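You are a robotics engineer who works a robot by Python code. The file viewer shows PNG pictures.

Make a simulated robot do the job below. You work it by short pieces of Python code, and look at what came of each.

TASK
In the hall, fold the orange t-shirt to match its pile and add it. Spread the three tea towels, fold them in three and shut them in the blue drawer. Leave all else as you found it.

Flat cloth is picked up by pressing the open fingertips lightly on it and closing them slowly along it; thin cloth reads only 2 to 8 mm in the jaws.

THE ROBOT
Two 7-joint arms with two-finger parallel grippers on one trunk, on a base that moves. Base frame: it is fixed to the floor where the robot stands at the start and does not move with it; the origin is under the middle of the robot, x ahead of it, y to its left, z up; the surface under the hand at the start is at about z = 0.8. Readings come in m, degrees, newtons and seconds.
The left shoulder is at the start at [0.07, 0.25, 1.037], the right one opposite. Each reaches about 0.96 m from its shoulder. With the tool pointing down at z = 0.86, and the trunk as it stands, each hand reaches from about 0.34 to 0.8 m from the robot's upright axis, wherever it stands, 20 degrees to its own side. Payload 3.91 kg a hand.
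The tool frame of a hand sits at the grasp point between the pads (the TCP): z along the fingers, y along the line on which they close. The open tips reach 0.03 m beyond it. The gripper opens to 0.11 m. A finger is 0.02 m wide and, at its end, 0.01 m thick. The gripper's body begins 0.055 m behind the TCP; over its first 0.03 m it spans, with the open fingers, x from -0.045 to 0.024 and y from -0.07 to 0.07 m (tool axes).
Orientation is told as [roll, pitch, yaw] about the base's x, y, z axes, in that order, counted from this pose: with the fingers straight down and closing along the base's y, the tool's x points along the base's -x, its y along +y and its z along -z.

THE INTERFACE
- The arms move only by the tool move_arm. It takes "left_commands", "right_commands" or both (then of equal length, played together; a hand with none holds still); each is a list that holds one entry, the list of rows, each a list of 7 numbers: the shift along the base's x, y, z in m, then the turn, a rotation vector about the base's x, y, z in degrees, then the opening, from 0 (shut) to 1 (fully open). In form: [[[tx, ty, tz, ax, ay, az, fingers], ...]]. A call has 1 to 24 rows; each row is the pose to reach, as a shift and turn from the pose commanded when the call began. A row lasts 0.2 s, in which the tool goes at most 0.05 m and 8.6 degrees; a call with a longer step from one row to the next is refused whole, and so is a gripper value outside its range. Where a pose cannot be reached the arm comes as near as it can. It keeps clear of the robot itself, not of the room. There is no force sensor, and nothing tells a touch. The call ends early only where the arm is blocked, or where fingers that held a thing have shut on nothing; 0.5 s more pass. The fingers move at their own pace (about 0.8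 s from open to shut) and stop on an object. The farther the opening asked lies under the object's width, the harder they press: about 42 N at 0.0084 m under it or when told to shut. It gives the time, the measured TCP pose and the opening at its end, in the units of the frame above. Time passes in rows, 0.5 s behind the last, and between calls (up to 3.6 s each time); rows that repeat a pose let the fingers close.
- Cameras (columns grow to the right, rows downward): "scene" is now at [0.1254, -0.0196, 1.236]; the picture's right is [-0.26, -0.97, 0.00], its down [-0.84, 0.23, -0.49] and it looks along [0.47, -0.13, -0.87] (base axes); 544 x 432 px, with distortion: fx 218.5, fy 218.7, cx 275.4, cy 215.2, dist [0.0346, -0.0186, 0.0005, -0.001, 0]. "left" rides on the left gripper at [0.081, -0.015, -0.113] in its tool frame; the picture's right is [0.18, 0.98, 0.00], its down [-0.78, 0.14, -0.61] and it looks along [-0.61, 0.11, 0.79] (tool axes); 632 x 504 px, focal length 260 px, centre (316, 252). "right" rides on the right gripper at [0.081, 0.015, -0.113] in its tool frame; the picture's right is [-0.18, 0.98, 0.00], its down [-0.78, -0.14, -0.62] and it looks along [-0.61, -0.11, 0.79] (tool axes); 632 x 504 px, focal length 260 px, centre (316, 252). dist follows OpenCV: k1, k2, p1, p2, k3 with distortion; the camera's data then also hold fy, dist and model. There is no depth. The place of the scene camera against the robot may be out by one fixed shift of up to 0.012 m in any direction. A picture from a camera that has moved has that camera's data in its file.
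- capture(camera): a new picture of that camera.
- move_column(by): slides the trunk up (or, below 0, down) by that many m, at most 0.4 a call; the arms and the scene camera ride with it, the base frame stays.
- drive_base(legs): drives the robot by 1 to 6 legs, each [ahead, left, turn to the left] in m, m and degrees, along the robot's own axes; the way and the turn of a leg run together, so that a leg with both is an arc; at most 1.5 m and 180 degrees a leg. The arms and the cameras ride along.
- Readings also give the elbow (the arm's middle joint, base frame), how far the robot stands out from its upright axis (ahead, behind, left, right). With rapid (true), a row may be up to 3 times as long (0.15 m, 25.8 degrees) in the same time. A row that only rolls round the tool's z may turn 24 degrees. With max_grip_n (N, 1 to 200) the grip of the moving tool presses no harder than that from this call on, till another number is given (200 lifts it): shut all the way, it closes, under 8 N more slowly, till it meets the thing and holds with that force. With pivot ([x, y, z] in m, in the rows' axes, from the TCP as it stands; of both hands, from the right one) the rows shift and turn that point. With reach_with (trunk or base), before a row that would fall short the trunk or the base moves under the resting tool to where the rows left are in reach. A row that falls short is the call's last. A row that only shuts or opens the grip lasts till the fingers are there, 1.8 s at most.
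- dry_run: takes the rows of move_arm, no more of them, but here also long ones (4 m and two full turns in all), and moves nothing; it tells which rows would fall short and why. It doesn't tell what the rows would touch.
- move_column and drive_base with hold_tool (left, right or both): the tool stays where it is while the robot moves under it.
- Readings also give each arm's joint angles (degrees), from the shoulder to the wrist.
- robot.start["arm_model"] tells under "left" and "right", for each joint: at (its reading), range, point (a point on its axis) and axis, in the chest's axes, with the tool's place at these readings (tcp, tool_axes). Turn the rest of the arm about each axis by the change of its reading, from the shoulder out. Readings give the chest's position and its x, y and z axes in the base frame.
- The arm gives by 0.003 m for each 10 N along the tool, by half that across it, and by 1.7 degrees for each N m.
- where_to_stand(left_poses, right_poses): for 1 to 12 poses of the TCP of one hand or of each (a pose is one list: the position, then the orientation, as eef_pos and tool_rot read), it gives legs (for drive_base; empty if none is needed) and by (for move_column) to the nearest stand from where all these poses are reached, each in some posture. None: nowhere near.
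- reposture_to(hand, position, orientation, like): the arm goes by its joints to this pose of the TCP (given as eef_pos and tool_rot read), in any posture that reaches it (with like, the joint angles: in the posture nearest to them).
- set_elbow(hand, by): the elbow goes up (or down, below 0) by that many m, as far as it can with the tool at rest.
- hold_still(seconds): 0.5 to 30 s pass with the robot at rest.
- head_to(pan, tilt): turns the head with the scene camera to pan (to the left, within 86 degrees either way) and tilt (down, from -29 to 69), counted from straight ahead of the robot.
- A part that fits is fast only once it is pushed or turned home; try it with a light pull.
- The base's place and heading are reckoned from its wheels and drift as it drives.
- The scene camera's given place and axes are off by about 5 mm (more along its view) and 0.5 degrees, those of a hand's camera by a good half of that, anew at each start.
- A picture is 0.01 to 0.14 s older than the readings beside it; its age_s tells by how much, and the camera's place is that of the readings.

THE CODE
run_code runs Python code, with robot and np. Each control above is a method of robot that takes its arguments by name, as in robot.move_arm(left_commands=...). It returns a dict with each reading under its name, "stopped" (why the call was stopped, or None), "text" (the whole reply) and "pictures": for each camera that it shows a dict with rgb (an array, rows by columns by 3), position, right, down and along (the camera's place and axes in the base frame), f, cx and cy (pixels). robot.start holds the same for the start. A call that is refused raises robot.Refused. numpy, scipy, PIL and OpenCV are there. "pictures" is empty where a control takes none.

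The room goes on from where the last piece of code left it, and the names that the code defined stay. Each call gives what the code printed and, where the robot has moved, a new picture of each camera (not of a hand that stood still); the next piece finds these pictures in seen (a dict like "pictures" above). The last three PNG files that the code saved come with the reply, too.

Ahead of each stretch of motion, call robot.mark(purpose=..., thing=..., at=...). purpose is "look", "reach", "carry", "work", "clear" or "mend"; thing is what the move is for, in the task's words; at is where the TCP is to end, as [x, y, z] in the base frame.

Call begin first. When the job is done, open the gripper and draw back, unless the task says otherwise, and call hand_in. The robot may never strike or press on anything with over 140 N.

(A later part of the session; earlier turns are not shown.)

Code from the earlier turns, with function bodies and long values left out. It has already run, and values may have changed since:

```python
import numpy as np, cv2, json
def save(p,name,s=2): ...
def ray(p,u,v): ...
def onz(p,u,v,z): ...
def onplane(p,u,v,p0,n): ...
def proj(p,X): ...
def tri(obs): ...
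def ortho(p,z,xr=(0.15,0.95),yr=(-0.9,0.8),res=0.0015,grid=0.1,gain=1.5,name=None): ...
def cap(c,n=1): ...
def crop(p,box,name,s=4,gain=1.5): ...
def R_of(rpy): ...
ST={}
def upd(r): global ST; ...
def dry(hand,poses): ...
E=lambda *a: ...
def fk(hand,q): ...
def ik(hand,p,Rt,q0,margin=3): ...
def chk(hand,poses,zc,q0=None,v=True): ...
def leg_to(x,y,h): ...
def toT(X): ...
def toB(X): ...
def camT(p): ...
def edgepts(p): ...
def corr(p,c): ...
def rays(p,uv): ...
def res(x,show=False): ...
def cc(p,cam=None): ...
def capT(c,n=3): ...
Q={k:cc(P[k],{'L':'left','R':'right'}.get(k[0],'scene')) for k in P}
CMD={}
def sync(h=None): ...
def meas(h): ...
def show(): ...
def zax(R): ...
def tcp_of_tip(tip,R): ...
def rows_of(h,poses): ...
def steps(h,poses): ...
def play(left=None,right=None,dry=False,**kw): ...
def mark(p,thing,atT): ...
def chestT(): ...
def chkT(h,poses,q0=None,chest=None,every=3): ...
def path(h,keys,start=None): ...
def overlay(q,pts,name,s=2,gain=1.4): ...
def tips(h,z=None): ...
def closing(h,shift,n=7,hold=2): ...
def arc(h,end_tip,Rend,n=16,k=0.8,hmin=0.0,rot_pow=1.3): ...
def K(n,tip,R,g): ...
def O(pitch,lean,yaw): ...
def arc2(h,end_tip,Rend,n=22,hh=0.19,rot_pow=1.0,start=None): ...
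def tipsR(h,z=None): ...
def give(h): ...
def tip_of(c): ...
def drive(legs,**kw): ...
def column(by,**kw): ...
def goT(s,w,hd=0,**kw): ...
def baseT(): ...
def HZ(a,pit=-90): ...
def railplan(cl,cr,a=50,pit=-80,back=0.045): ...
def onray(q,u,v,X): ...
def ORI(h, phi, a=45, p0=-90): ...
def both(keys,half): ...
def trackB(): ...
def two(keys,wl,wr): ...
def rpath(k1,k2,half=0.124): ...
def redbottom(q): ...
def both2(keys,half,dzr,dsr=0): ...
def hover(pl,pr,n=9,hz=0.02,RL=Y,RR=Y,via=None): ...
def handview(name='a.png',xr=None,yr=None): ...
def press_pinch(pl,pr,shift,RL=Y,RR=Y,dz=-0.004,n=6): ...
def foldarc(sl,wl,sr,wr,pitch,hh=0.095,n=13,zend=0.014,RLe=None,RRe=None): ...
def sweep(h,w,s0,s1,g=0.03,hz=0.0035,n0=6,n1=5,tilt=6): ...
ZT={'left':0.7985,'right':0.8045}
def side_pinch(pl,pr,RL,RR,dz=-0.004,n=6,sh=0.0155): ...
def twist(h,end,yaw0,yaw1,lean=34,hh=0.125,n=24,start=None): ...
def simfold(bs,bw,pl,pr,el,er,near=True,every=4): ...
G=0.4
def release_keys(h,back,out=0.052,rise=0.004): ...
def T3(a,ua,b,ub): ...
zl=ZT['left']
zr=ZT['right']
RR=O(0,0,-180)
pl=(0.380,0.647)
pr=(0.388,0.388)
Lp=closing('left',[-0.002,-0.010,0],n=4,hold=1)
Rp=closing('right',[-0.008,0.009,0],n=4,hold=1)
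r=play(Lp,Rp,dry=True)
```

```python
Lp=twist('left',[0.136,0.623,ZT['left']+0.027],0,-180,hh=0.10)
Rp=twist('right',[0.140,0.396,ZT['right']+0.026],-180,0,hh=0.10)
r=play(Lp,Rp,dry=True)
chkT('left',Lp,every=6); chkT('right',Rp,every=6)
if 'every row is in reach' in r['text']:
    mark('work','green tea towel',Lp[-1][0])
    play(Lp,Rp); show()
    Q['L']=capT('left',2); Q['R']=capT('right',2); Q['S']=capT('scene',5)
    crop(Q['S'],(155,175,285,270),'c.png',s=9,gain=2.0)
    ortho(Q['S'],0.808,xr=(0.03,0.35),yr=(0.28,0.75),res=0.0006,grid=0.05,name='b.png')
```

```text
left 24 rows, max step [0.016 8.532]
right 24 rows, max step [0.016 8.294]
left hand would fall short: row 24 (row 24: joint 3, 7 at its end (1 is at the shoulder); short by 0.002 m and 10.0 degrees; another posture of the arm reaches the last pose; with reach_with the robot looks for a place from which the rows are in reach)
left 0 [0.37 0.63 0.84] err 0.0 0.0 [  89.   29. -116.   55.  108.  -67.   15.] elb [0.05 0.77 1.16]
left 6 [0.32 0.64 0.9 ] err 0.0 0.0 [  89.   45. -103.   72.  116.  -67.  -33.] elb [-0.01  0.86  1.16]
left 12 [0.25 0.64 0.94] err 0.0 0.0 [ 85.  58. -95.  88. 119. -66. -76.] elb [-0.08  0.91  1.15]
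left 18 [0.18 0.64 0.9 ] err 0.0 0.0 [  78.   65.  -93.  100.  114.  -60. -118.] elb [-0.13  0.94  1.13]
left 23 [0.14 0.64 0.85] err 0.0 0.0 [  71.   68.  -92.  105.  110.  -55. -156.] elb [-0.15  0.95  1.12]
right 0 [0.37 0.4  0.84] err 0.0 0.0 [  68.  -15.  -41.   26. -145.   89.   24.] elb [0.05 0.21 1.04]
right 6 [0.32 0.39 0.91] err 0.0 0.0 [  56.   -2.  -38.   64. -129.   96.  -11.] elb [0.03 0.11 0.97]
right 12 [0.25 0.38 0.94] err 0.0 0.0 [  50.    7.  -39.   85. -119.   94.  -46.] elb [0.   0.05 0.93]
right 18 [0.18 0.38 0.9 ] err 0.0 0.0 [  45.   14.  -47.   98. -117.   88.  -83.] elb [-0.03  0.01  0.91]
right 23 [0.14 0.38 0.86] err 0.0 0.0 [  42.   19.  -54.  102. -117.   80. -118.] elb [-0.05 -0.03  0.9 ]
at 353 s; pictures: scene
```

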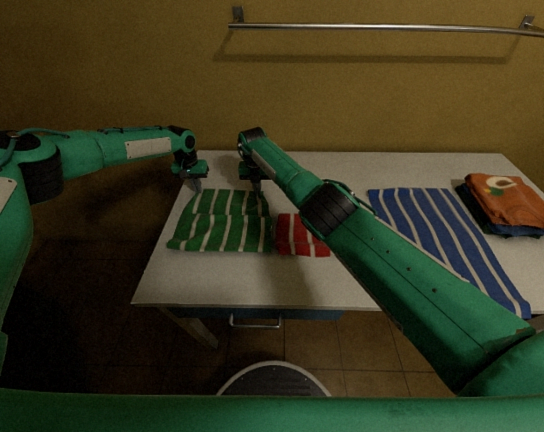

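```python
Lp=twist('left',[0.136,0.623,ZT['left']+0.027],0,-165,hh=0.10)
r=play(Lp,Rp,dry=True)
if 'every row is in reach' in r['text']:
    mark('work','green tea towel',Lp[-1][0])
    play(Lp[:14],Rp[:14]); print(toT(ST['right_elbow']))
    if ST['right_elbow'][2]>0.915:
        play(Lp[14:],Rp[14:])
    show(); print(toT(ST['right_elbow']),toT(ST['left_elbow']))
    Q['L']=capT('left',2); Q['R']=capT('right',2); Q['S']=capT('scene',5)
    crop(Q['S'],(155,175,285,270),'c.png',s=9,gain=2.0)
    ortho(Q['S'],0.808,xr=(0.03,0.35),yr=(0.28,0.75),res=0.0006,grid=0.05,name='b.png')
```

```text
left 24 rows, max step [0.016 7.973]
right 24 rows, max step [0.016 8.294]
every row is in reach
[0.0082 0.0165 0.9449]
left T pos [0.1355 0.6386 0.8472] rpy [  33.1   -8.1 -167.4] open 0.0023 | cmd-meas mm [0.5 1.2 3.2] q [72.0, 68.4, -93.3, 105.4, 109.9, -53.9, -140.9]
right T pos [0.1369 0.3774 0.8539] rpy [34.3  0.1 -0. ] open 0.0022 | cmd-meas mm [3.1 1.9 1.5] q [46.3, 22.2, -60.2, 103.7, -113.7, 74.9, -114.9]
clock 359.0 stopped None
[-0.0325 -0.0487  0.9212] [-0.1536  0.9506  1.1219]
at 359 s; pictures: scene, right, left, c.png, b.png
```

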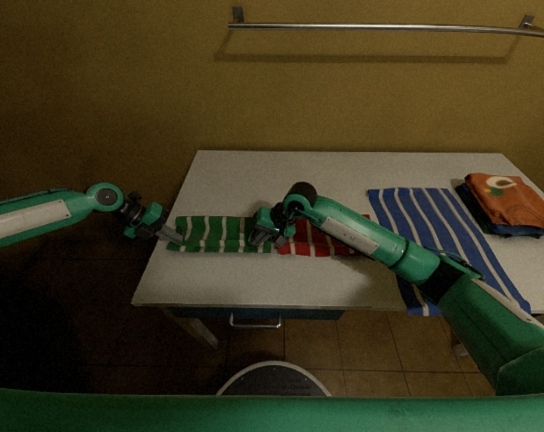

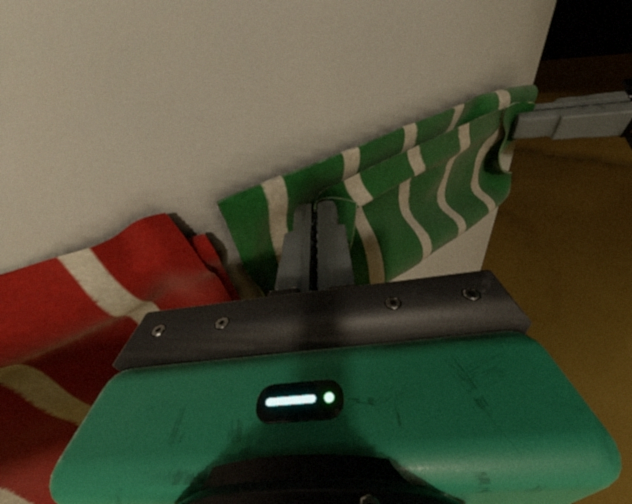

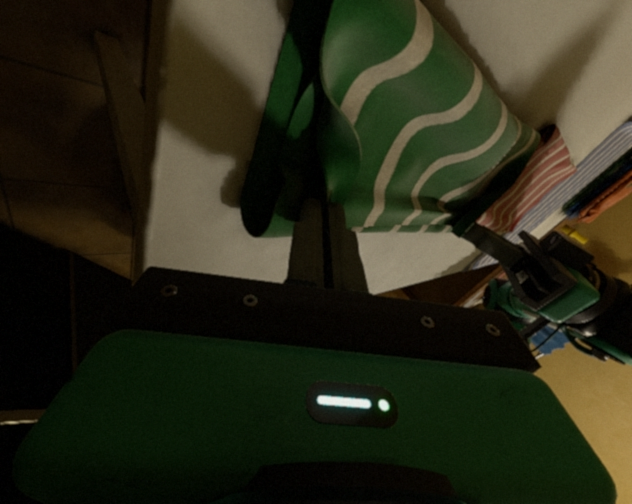

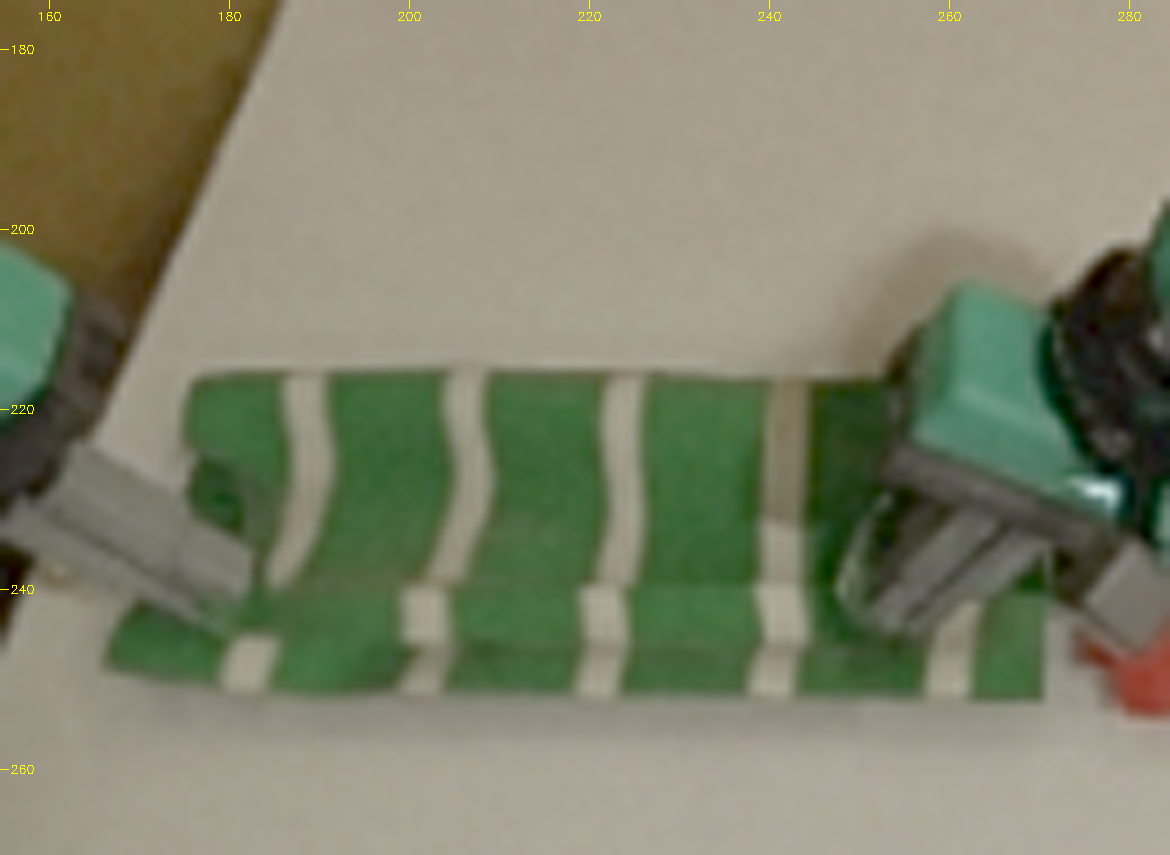

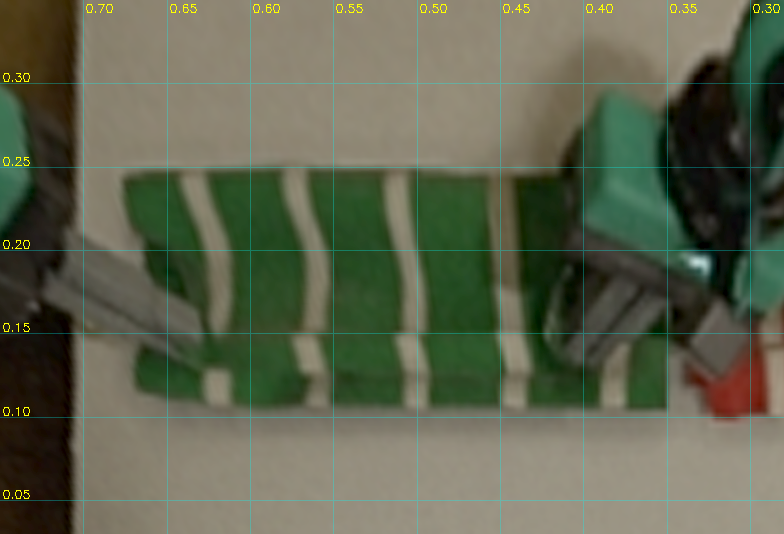

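```python
for h in CMD: sync(h); CMD[h][2]=0.0
tl=tip_of(CMD['left']); tr=tip_of(CMD['right']); RL=CMD['left'][1]; RR=CMD['right'][1]; g=0.026/0.11
Lp=path('left',[K(3,tl+[0.002,0.008,0.003],RL,g),K(4,tl+[0.012,0.055,0.002],RL,g),K(4,tl+[0.012,0.075,0.07],O(0,-20,-165),g)])
Rp=path('right',[K(3,tr+[0.002,-0.008,0.003],RR,g),K(4,tr+[0.012,-0.048,0.006],RR,g),K(4,tr+[0.012,-0.07,0.07],O(0,20,0),g)])
r=play(Lp,Rp,dry=True)
if 'every row is in reach' in r['text']:
    mark('clear','green tea towel',Lp[-1][0])
    play(Lp,Rp); show(); print(toT(ST['right_elbow']),toT(ST['left_elbow']))
    Q['L']=capT('left',2); Q['R']=capT('right',2); Q['S']=capT('scene',5)
    crop(Q['S'],(155,195,285,270),'c.png',s=9,gain=2.0)
    crop(Q['L'],(250,0,632,290),'a.png',s=3,gain=2.2)
    crop(Q['R'],(250,0,632,290),'b.png',s=3,gain=2.0)
```

```text
left 11 rows, max step [0.024 3.492]
right 11 rows, max step [0.023 3.575]
every row is in reach
left T pos [0.1483 0.7078 0.9206] rpy [  19.5   -5.2 -166. ] open 0.0263 | cmd-meas mm [-0.7 -0.8 -0.1] q [82.7, 72.0, -92.1, 105.6, 102.8, -71.1, -135.2]
right T pos [0.1509 0.3144 0.9268] rpy [19.5  0.3  0.2] open 0.0262 | cmd-meas mm [-2.1 -0.4  0.5] q [57.5, 25.3, -59.9, 106.7, -108.3, 92.4, -109.9]
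clock 362.3 stopped None
[ 0.0045 -0.07    0.985 ] [-0.1704  0.9601  1.156 ]
at 362 s; pictures: scene, right, left, c.png, a.png, b.png
```

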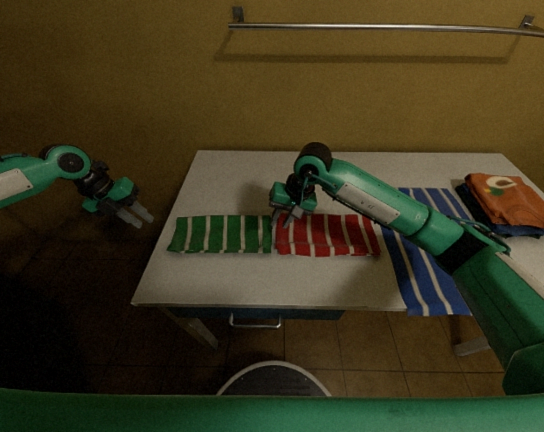

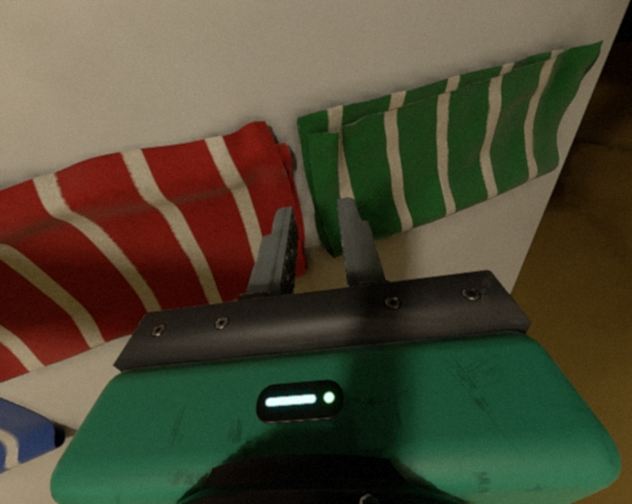

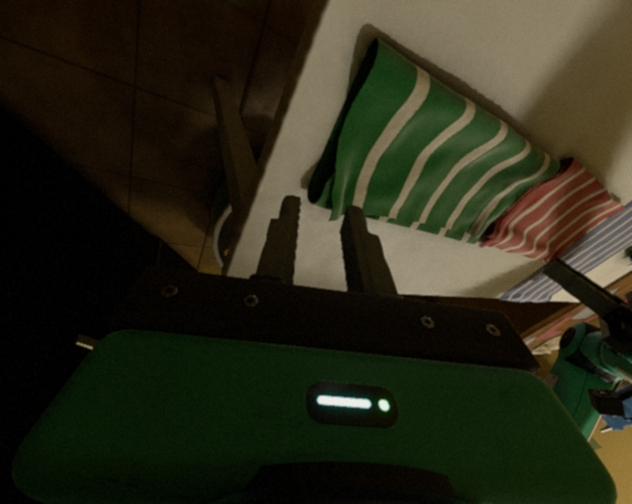

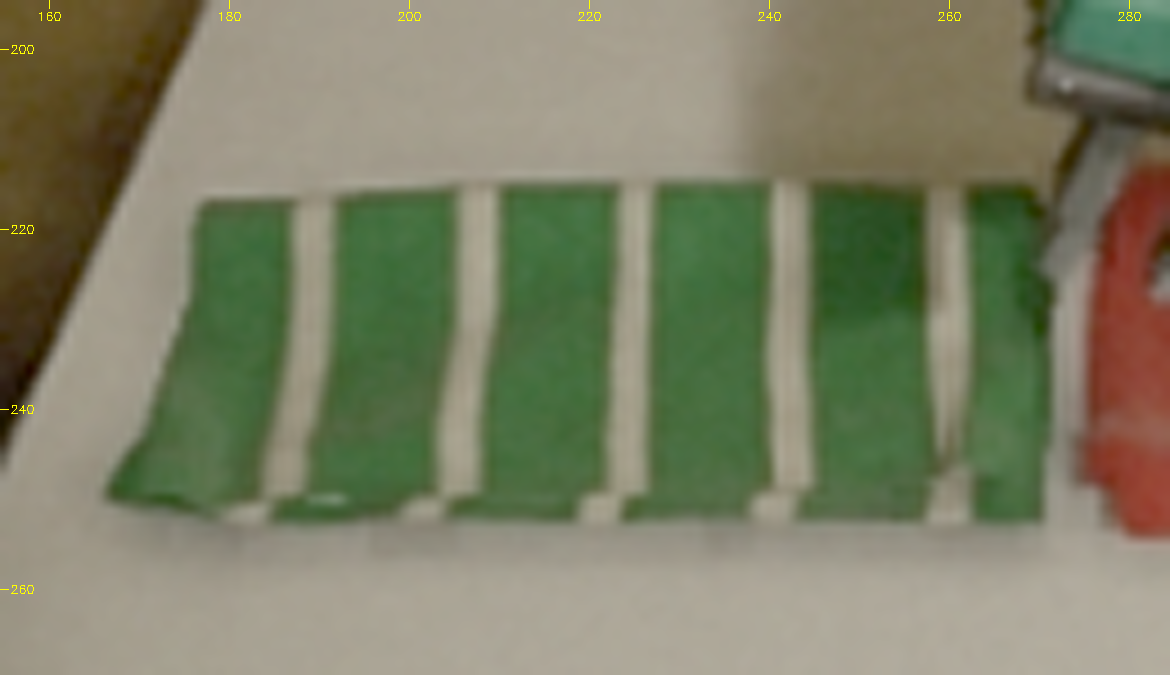

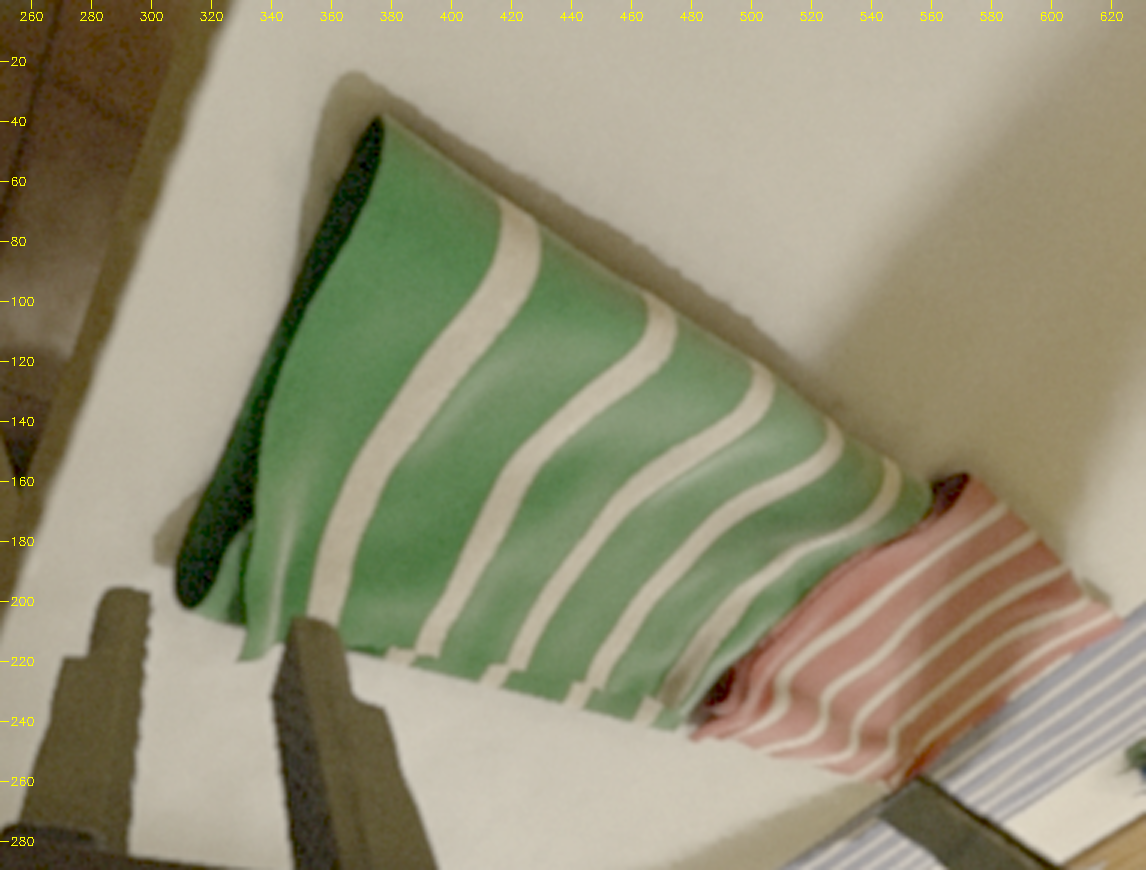

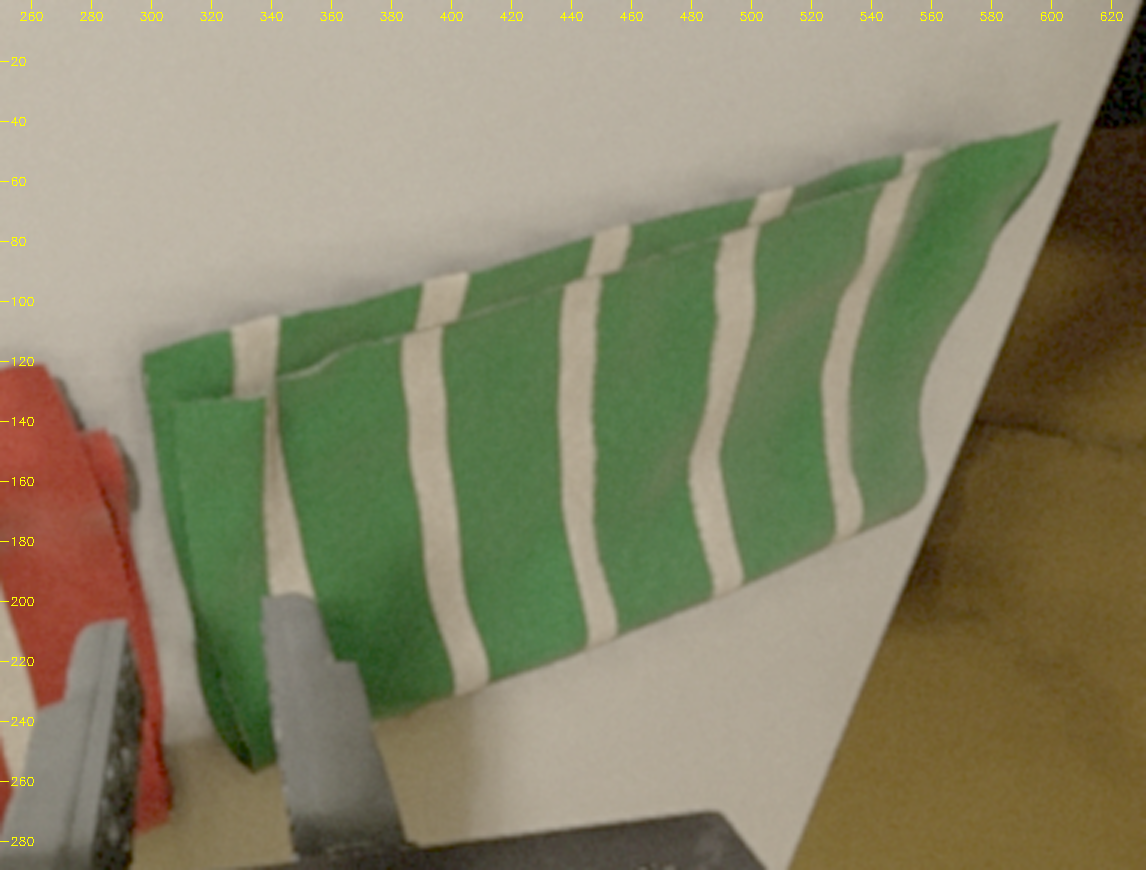

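```python
mark('reach','blue tea towel',[-0.03,-0.03,0.83])
goT(-0.38,-0.14,0); print(baseT()); show()
Q['L']=capT('left',2); Q['R']=capT('right',2); Q['S']=capT('scene',5)
ortho(Q['S'],0.801,xr=(-0.12,0.48),yr=(-0.6,0.15),res=0.0007,grid=0.05,name='a.png')
```

```text
(array([-0.38, -0.15]), -0.2)
left T pos [0.1515 0.221  0.9203] rpy [  19.6   -5.2 -166.1] open 0.0263 | cmd-meas mm [-0.7 -0.8 -0.1] q [82.7, 72.0, -92.1, 105.6, 102.8, -71.1, -135.3]
right T pos [ 0.1525 -0.1718  0.927 ] rpy [19.5  0.3  0. ] open 0.0262 | cmd-meas mm [-2.1 -0.4  0.5] q [57.5, 25.2, -59.9, 106.7, -108.3, 92.4, -109.8]
clock 365.3 stopped None
at 365 s; pictures: scene, right, left, a.png
```

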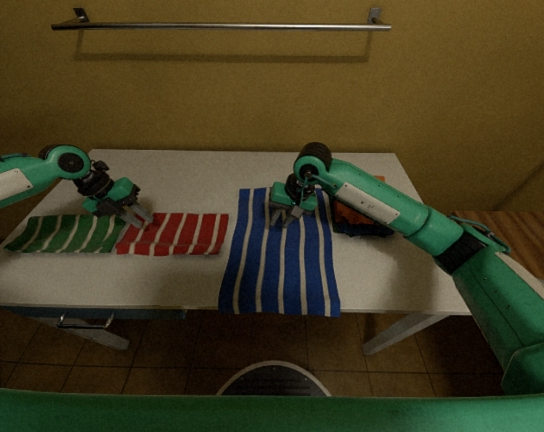

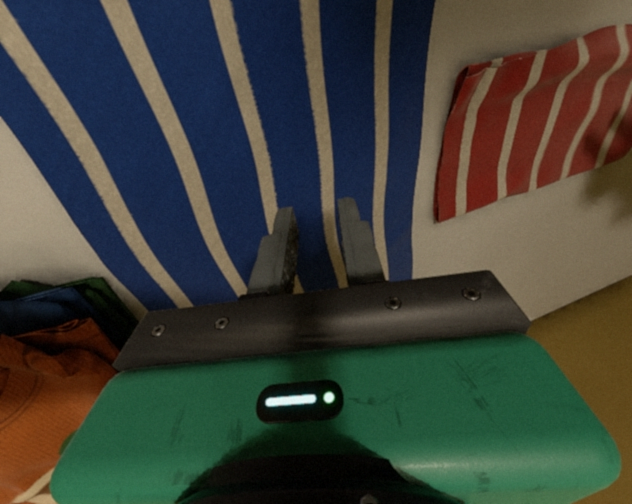

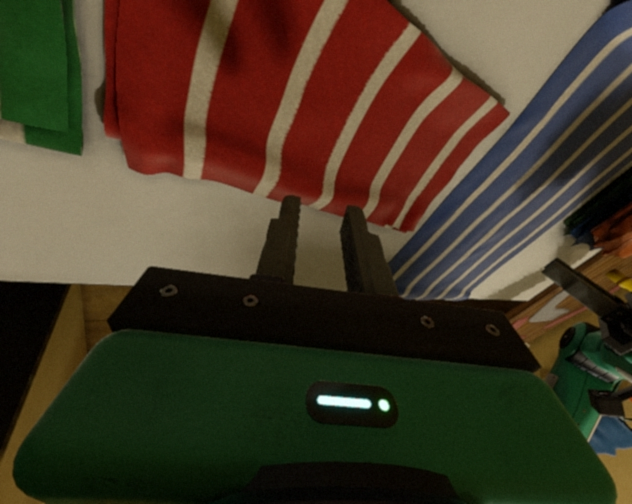

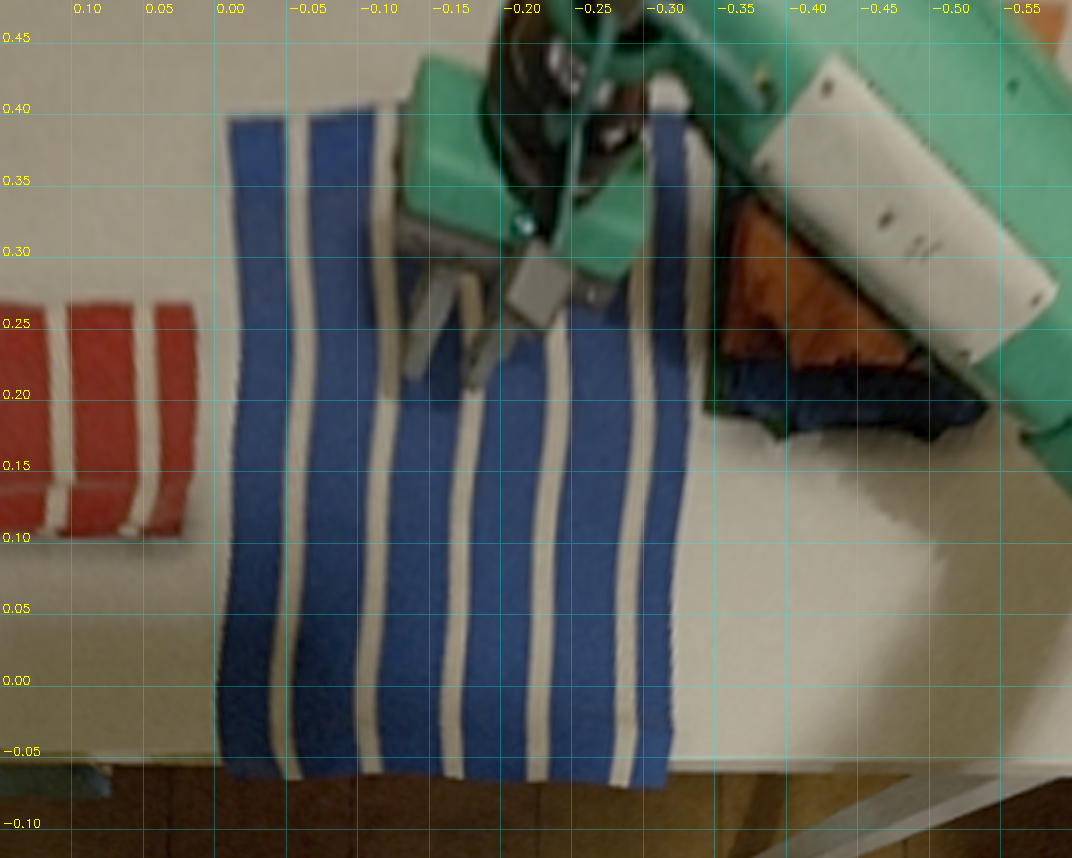

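```python
pl=(-0.035,-0.031); pr=(-0.040,-0.289)
Lp,Rp=hover(pl,pr,n=10,hz=0.022,RL=O(0,0,-180),RR=O(0,0,0))
r=play(Lp,Rp,dry=True)
# test of the pull-back pose
tL=path('left',[K(6,(-0.11,-0.045,zl+0.03),O(20,0,-180),0)],start=Lp[-1]); tR=path('right',[K(6,(-0.115,-0.26,zr+0.03),O(20,0,0),0)],start=Rp[-1])
r2=play(Lp+tL,Rp+tR,dry=True)
if 'every row is in reach' in r['text']:
    mark('reach','blue tea towel',Lp[-1][0])
    play(Lp,Rp); show(); handview(); print(toT(ST['right_elbow']),toT(ST['left_elbow']))
    Q['S']=capT('scene',5)
    crop(Q['S'],(210,165,400,260),'b.png',s=6,gain=2.0)
```

```text
left 10 rows, max step [0.042 2.497]
right 10 rows, max step [0.031 2.   ]
every row is in reach
left 16 rows, max step [0.042 3.333]
right 16 rows, max step [0.031 3.333]
every row is in reach
left T pos [-0.0337 -0.0314  0.8507] rpy [ -0.1  -0.2 179.9] open 0.0443 | cmd-meas mm [-1.3  0.4 -0.2] q [76.3, 38.6, -102.7, 135.5, 67.2, -83.3, -80.5]
right T pos [-0.0377 -0.29    0.8554] rpy [-0.2  0.3 -0. ] open 0.0426 | cmd-meas mm [-2.3  1.   1.1] q [50.8, 41.7, -75.6, 137.3, -119.1, 101.8, -91.4]
clock 368.3 stopped None
[-0.0663 -0.653   0.982 ] [0.0066 0.3327 1.0939]
at 368 s; pictures: scene, right, left, a.png, b.png
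```

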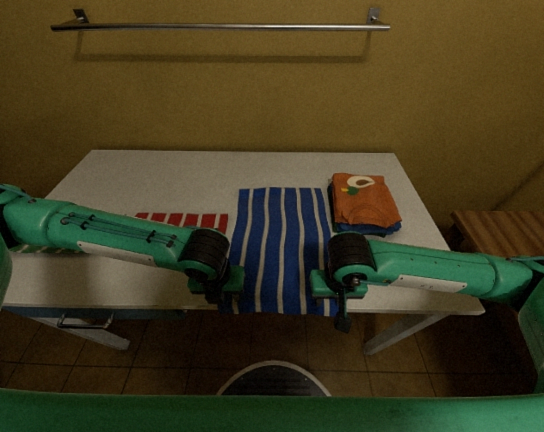

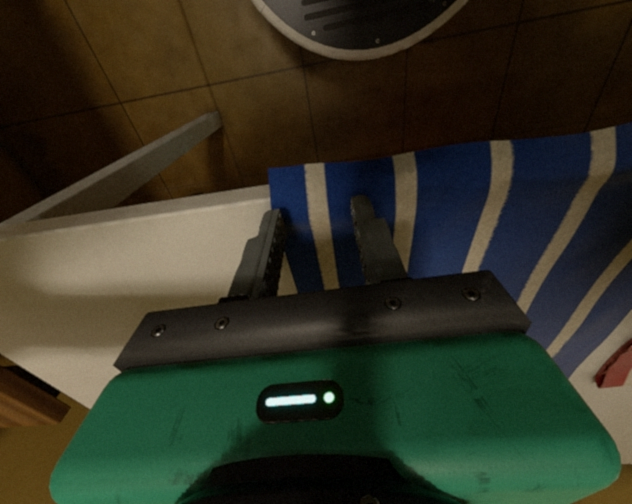

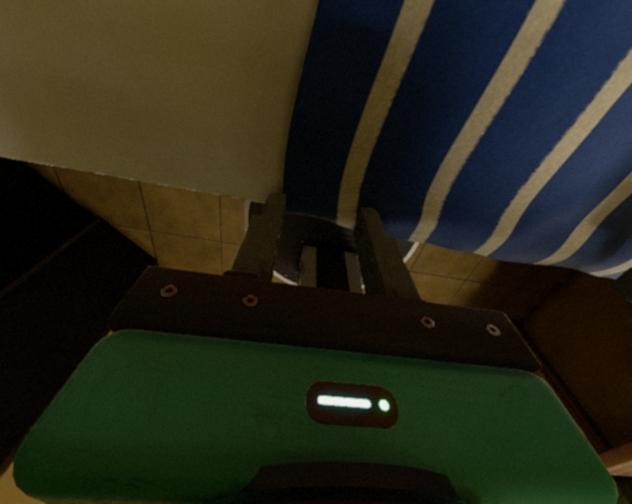

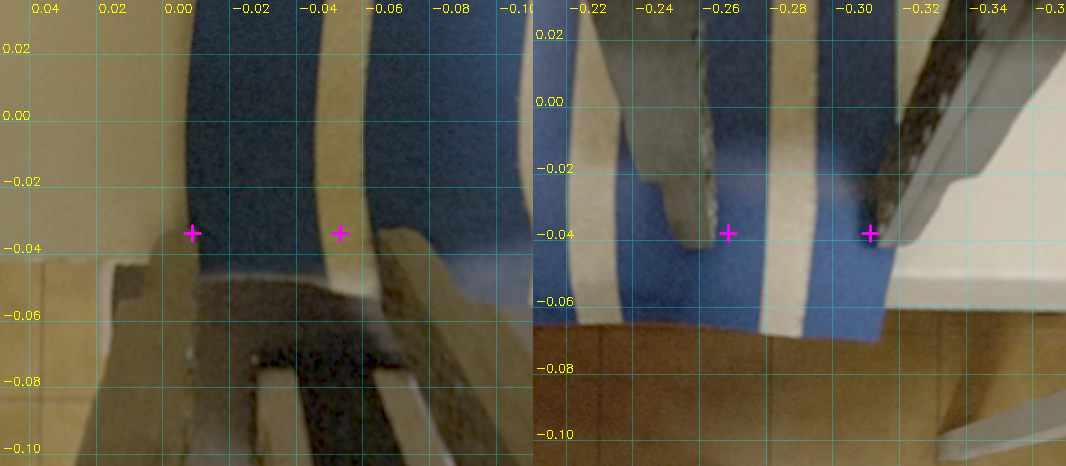

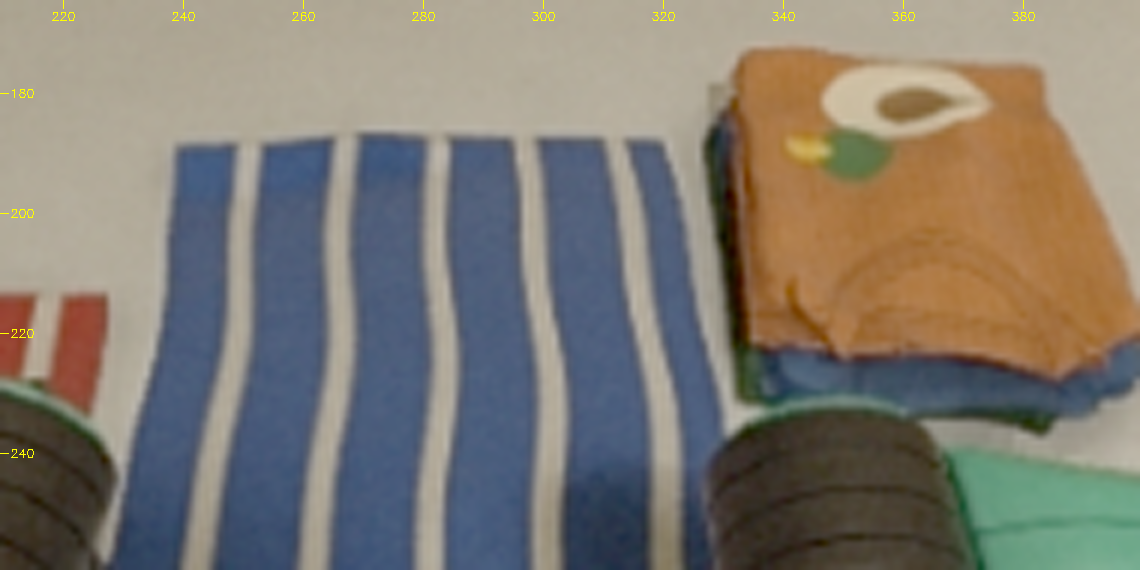

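```python
pl=(-0.036,-0.038); pr=(-0.045,-0.288)
mark('reach','blue tea towel',[pl[0],pl[1],0.826])
side_pinch(pl,pr,O(0,0,-180),O(0,0,0),dz=-0.004,n=7,sh=0.021)
print(tip_of(CMD['left']),tip_of(CMD['right']))
```

```text
give {'left': 3.4999999999998366, 'right': 3.2999999999998586}
left T pos [-0.0349 -0.0595  0.8283] rpy [  0.1  -0.3 179.8] open 0.0047 | cmd-meas mm [-1.1  0.5 -3.6] q [73.5, 33.6, -103.4, 131.9, 64.6, -82.9, -78.5]
right T pos [-0.0432 -0.2682  0.8336] rpy [-0.6  0.   0. ] open 0.0031 | cmd-meas mm [-1.8  1.2 -3.1] q [49.2, 37.8, -78.6, 135.0, -123.3, 101.7, -89.7]
clock 371.1 stopped None
[-0.036  -0.059   0.7947] [-0.045  -0.267   0.8005]
at 371 s; pictures: scene, right, left
```

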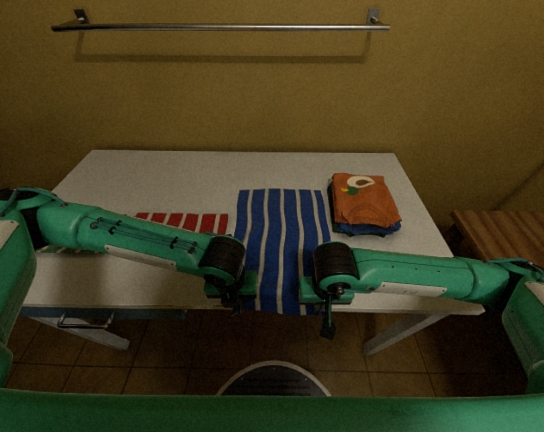

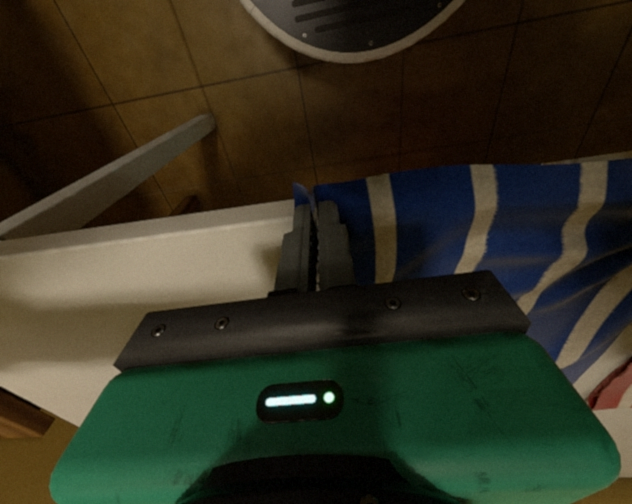

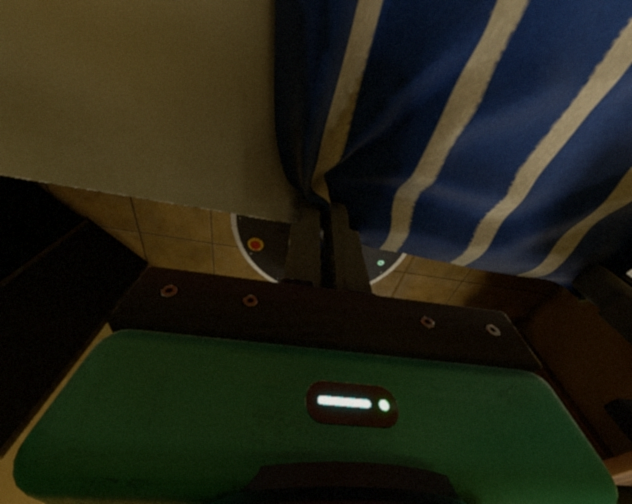

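```python
Lp=path('left',[K(2,(-0.042,-0.059,zl+0.015),O(2,0,-180),0),K(7,(-0.112,-0.049,zl+0.025),O(18,0,-180),0)])
Rp=path('right',[K(2,(-0.051,-0.267,zr+0.015),O(2,0,0),0),K(7,(-0.118,-0.257,zr+0.025),O(18,0,0),0)])
r=play(Lp,Rp,dry=True)
if 'every row is in reach' in r['text']:
    mark('work','blue tea towel',Lp[-1][0])
    play(Lp,Rp); show()
    Q['L']=capT('left',2); Q['R']=capT('right',2); Q['S']=capT('scene',5)
    crop(Q['S'],(200,175,360,350),'b.png',s=6,gain=2.0)
    ortho(Q['S'],0.801,xr=(-0.15,0.45),yr=(-0.45,0.1),res=0.0007,grid=0.05,name='a.png')
```

```text
left 9 rows, max step [0.012 2.286]
right 9 rows, max step [0.011 2.286]
every row is in reach
left T pos [-0.1019 -0.0494  0.8526] rpy [ -0.1 -18.2 179.8] open 0.0046 | cmd-meas mm [-0.9  0.4 -0.6] q [72.7, 35.4, -100.8, 134.9, 83.0, -82.3, -80.1]
right T pos [-0.1061 -0.258   0.8577] rpy [-0.4 18.4  0.2] open 0.0031 | cmd-meas mm [-2.6  1.   0.3] q [53.8, 36.2, -81.3, 135.9, -101.5, 99.3, -82.6]
clock 373.5 stopped None
at 374 s; pictures: scene, right, left, b.png, a.png
```

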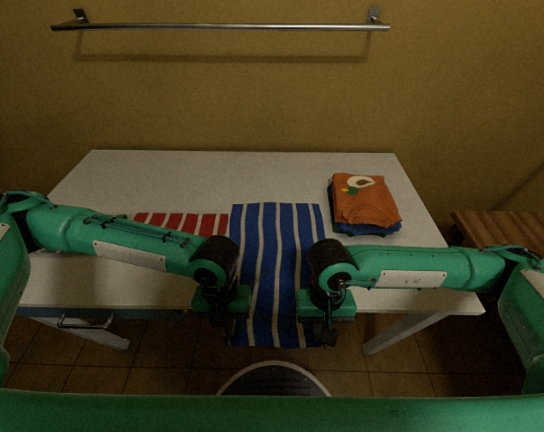

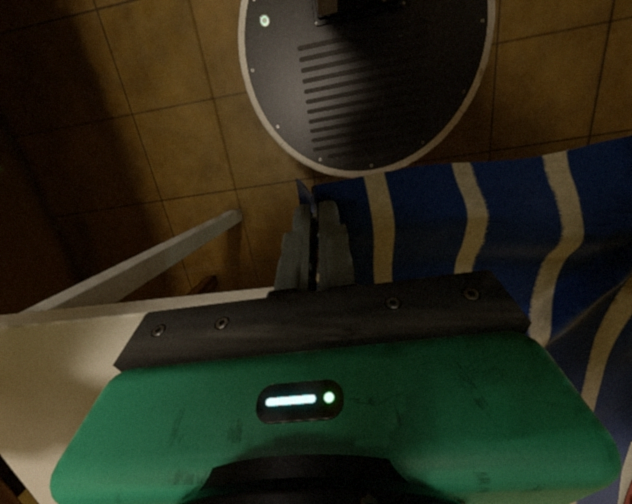

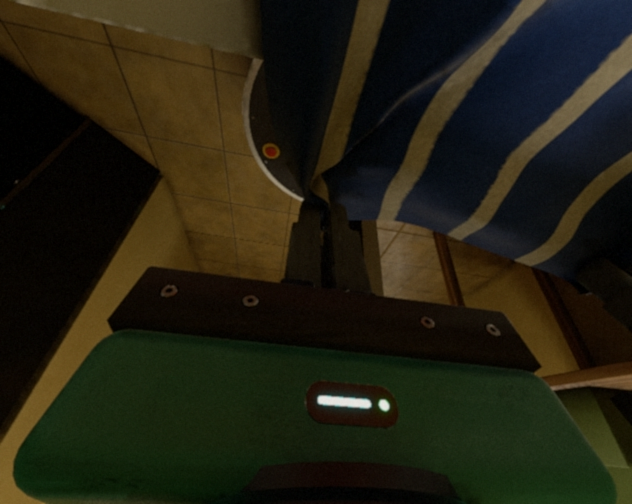

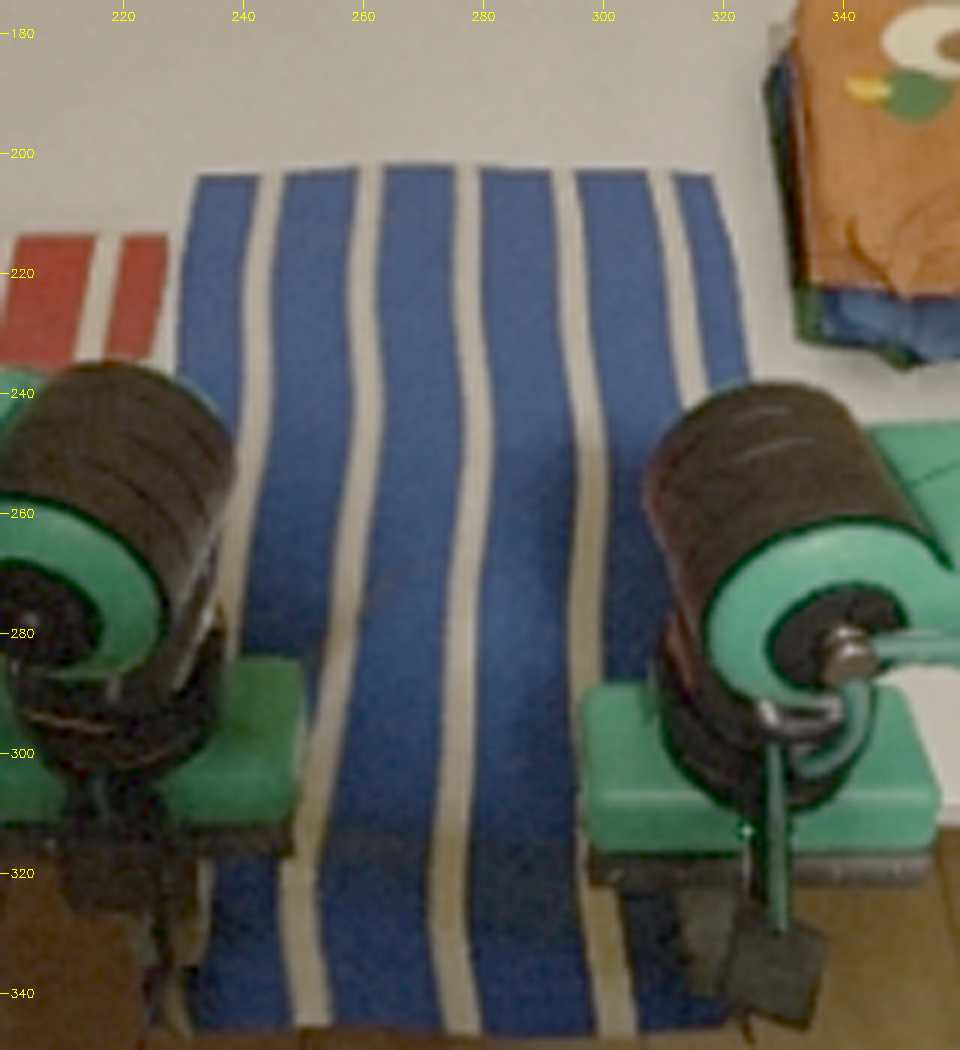

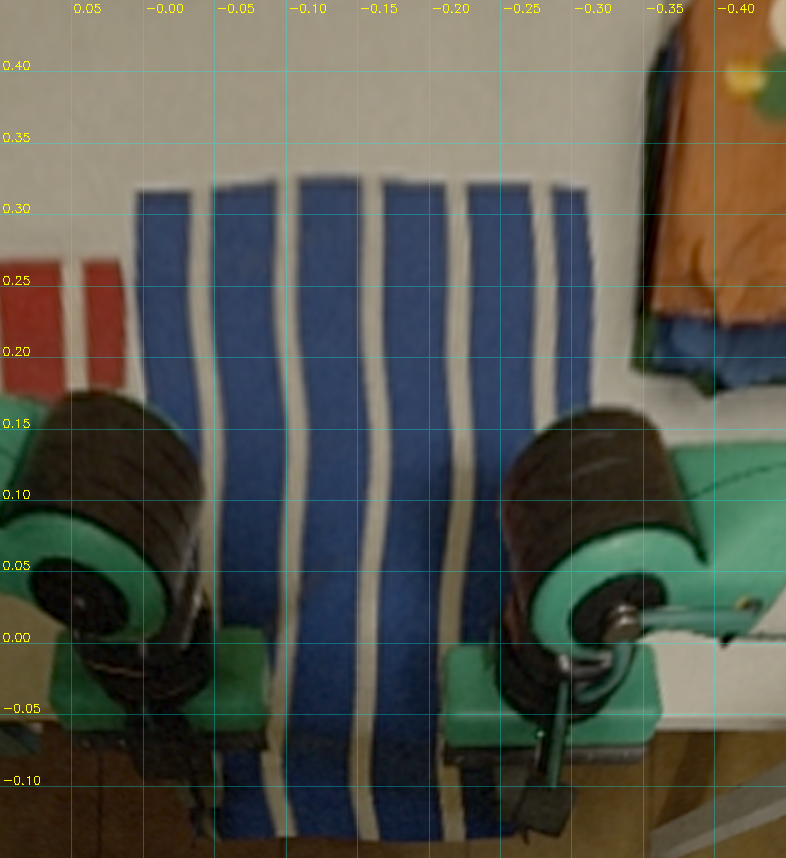

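```python
def twist2(h,end,yaw0,yaw1,p0=0,p1=0,lean=34,hh=0.1,n=24,start=None):
    p,R,g=start or CMD[h]; t0=p+0.03*zax(R); t1=np.asarray(end,float); sg=-1 if h=='left' else 1; out=[]
    for i in range(1,n+1):
        a=i/n; f=0.6*a+0.4*(3*a*a-2*a**3)
        tip=t0+(t1-t0)*f; tip[2]+=hh*np.sin(np.pi*f)
        Ri=O(p0+(p1-p0)*a,sg*lean*np.sin(min(1,a/0.7)*np.pi/2),yaw0+(yaw1-yaw0)*a); out.append((tcp_of_tip(tip,Ri),Ri,g))
    return out
Lp=twist2('left',[0.142,-0.053,zl+0.021],-180,0,18,-8,lean=34,hh=0.098)
Rp=twist2('right',[0.138,-0.261,zr+0.021],0,-180,18,-10,lean=31,hh=0.098)
r=play(Lp,Rp,dry=True)
chkT('left',Lp,every=6); chkT('right',Rp,every=6)
if 'every row is in reach' in r['text']:
    mark('work','blue tea towel',Lp[-1][0])
    play(Lp,Rp); show(); print(toT(ST['right_elbow']),toT(ST['left_elbow']))
    Q['L']=capT('left',2); Q['R']=capT('right',2); Q['S']=capT('scene',5)
    crop(Q['S'],(200,185,360,300),'b.png',s=7,gain=2.0)
    ortho(Q['S'],0.803,xr=(-0.07,0.38),yr=(-0.45,0.1),res=0.0007,grid=0.05,name='a.png')
```

```text
left 24 rows, max step [0.015 8.187]
right 24 rows, max step [0.015 8.095]
every row is in reach
left 0 [-0.1  -0.05  0.86] err 0.0 0.0 [ 73.  38. -99. 136.  82. -80. -74.] elb [0.   0.33 1.07]
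left 6 [-0.04 -0.04  0.92] err 0.0 0.0 [ 74.  51. -88. 138.  86. -70. -41.] elb [-0.05  0.4   1.1 ]
left 12 [ 0.03 -0.04  0.94] err 0.0 0.0 [ 72.  55. -83. 131.  90. -61. -10.] elb [-0.07  0.42  1.1 ]
left 18 [ 0.1  -0.04  0.89] err 0.0 0.0 [ 68.  53. -84. 120.  85. -55.  25.] elb [-0.07  0.4   1.08]
left 23 [ 0.14 -0.04  0.84] err 0.0 0.0 [ 63.  50. -84. 113.  79. -50.  57.] elb [-0.06  0.39  1.05]
right 0 [-0.1  -0.26  0.87] err 0.0 0.0 [  53.   38.  -79.  137. -102.   97.  -76.] elb [-0.05 -0.63  0.98]
right 6 [-0.05 -0.27  0.93] err 0.0 0.0 [ 53.  47. -64. 139. -97.  88. -41.] elb [-0.08 -0.68  1.01]
right 12 [ 0.02 -0.27  0.95] err 0.0 0.0 [ 51.  50. -57. 132. -96.  80.  -9.] elb [-0.1  -0.7   1.02]
right 18 [ 0.09 -0.28  0.9 ] err 0.0 0.0 [  46.   48.  -56.  122. -104.   74.   24.] elb [-0.1  -0.69  0.99]
right 23 [ 0.13 -0.28  0.85] err 0.0 0.0 [  40.   44.  -54.  115. -112.   69.   53.] elb [-0.11 -0.67  0.96]
left T pos [ 0.1397 -0.037   0.8439] rpy [-34.2  -8.2   0. ] open 0.0024 | cmd-meas mm [-1.1  0.8  0.2] q [62.3, 49.8, -83.3, 113.2, 78.5, -49.9, 56.8]
right T pos [ 0.1363 -0.277   0.8499] rpy [ -31.7   10.4 -180. ] open 0.0028 | cmd-meas mm [-2.7  0.6  0.9] q [40.0, 45.0, -54.3, 115.5, -111.8, 68.2, 52.4]
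clock 378.8 stopped None
[-0.1132 -0.673   0.9569] [-0.064   0.3916  1.05  ]
at 379 s; pictures: scene, right, left, b.png, a.png
```

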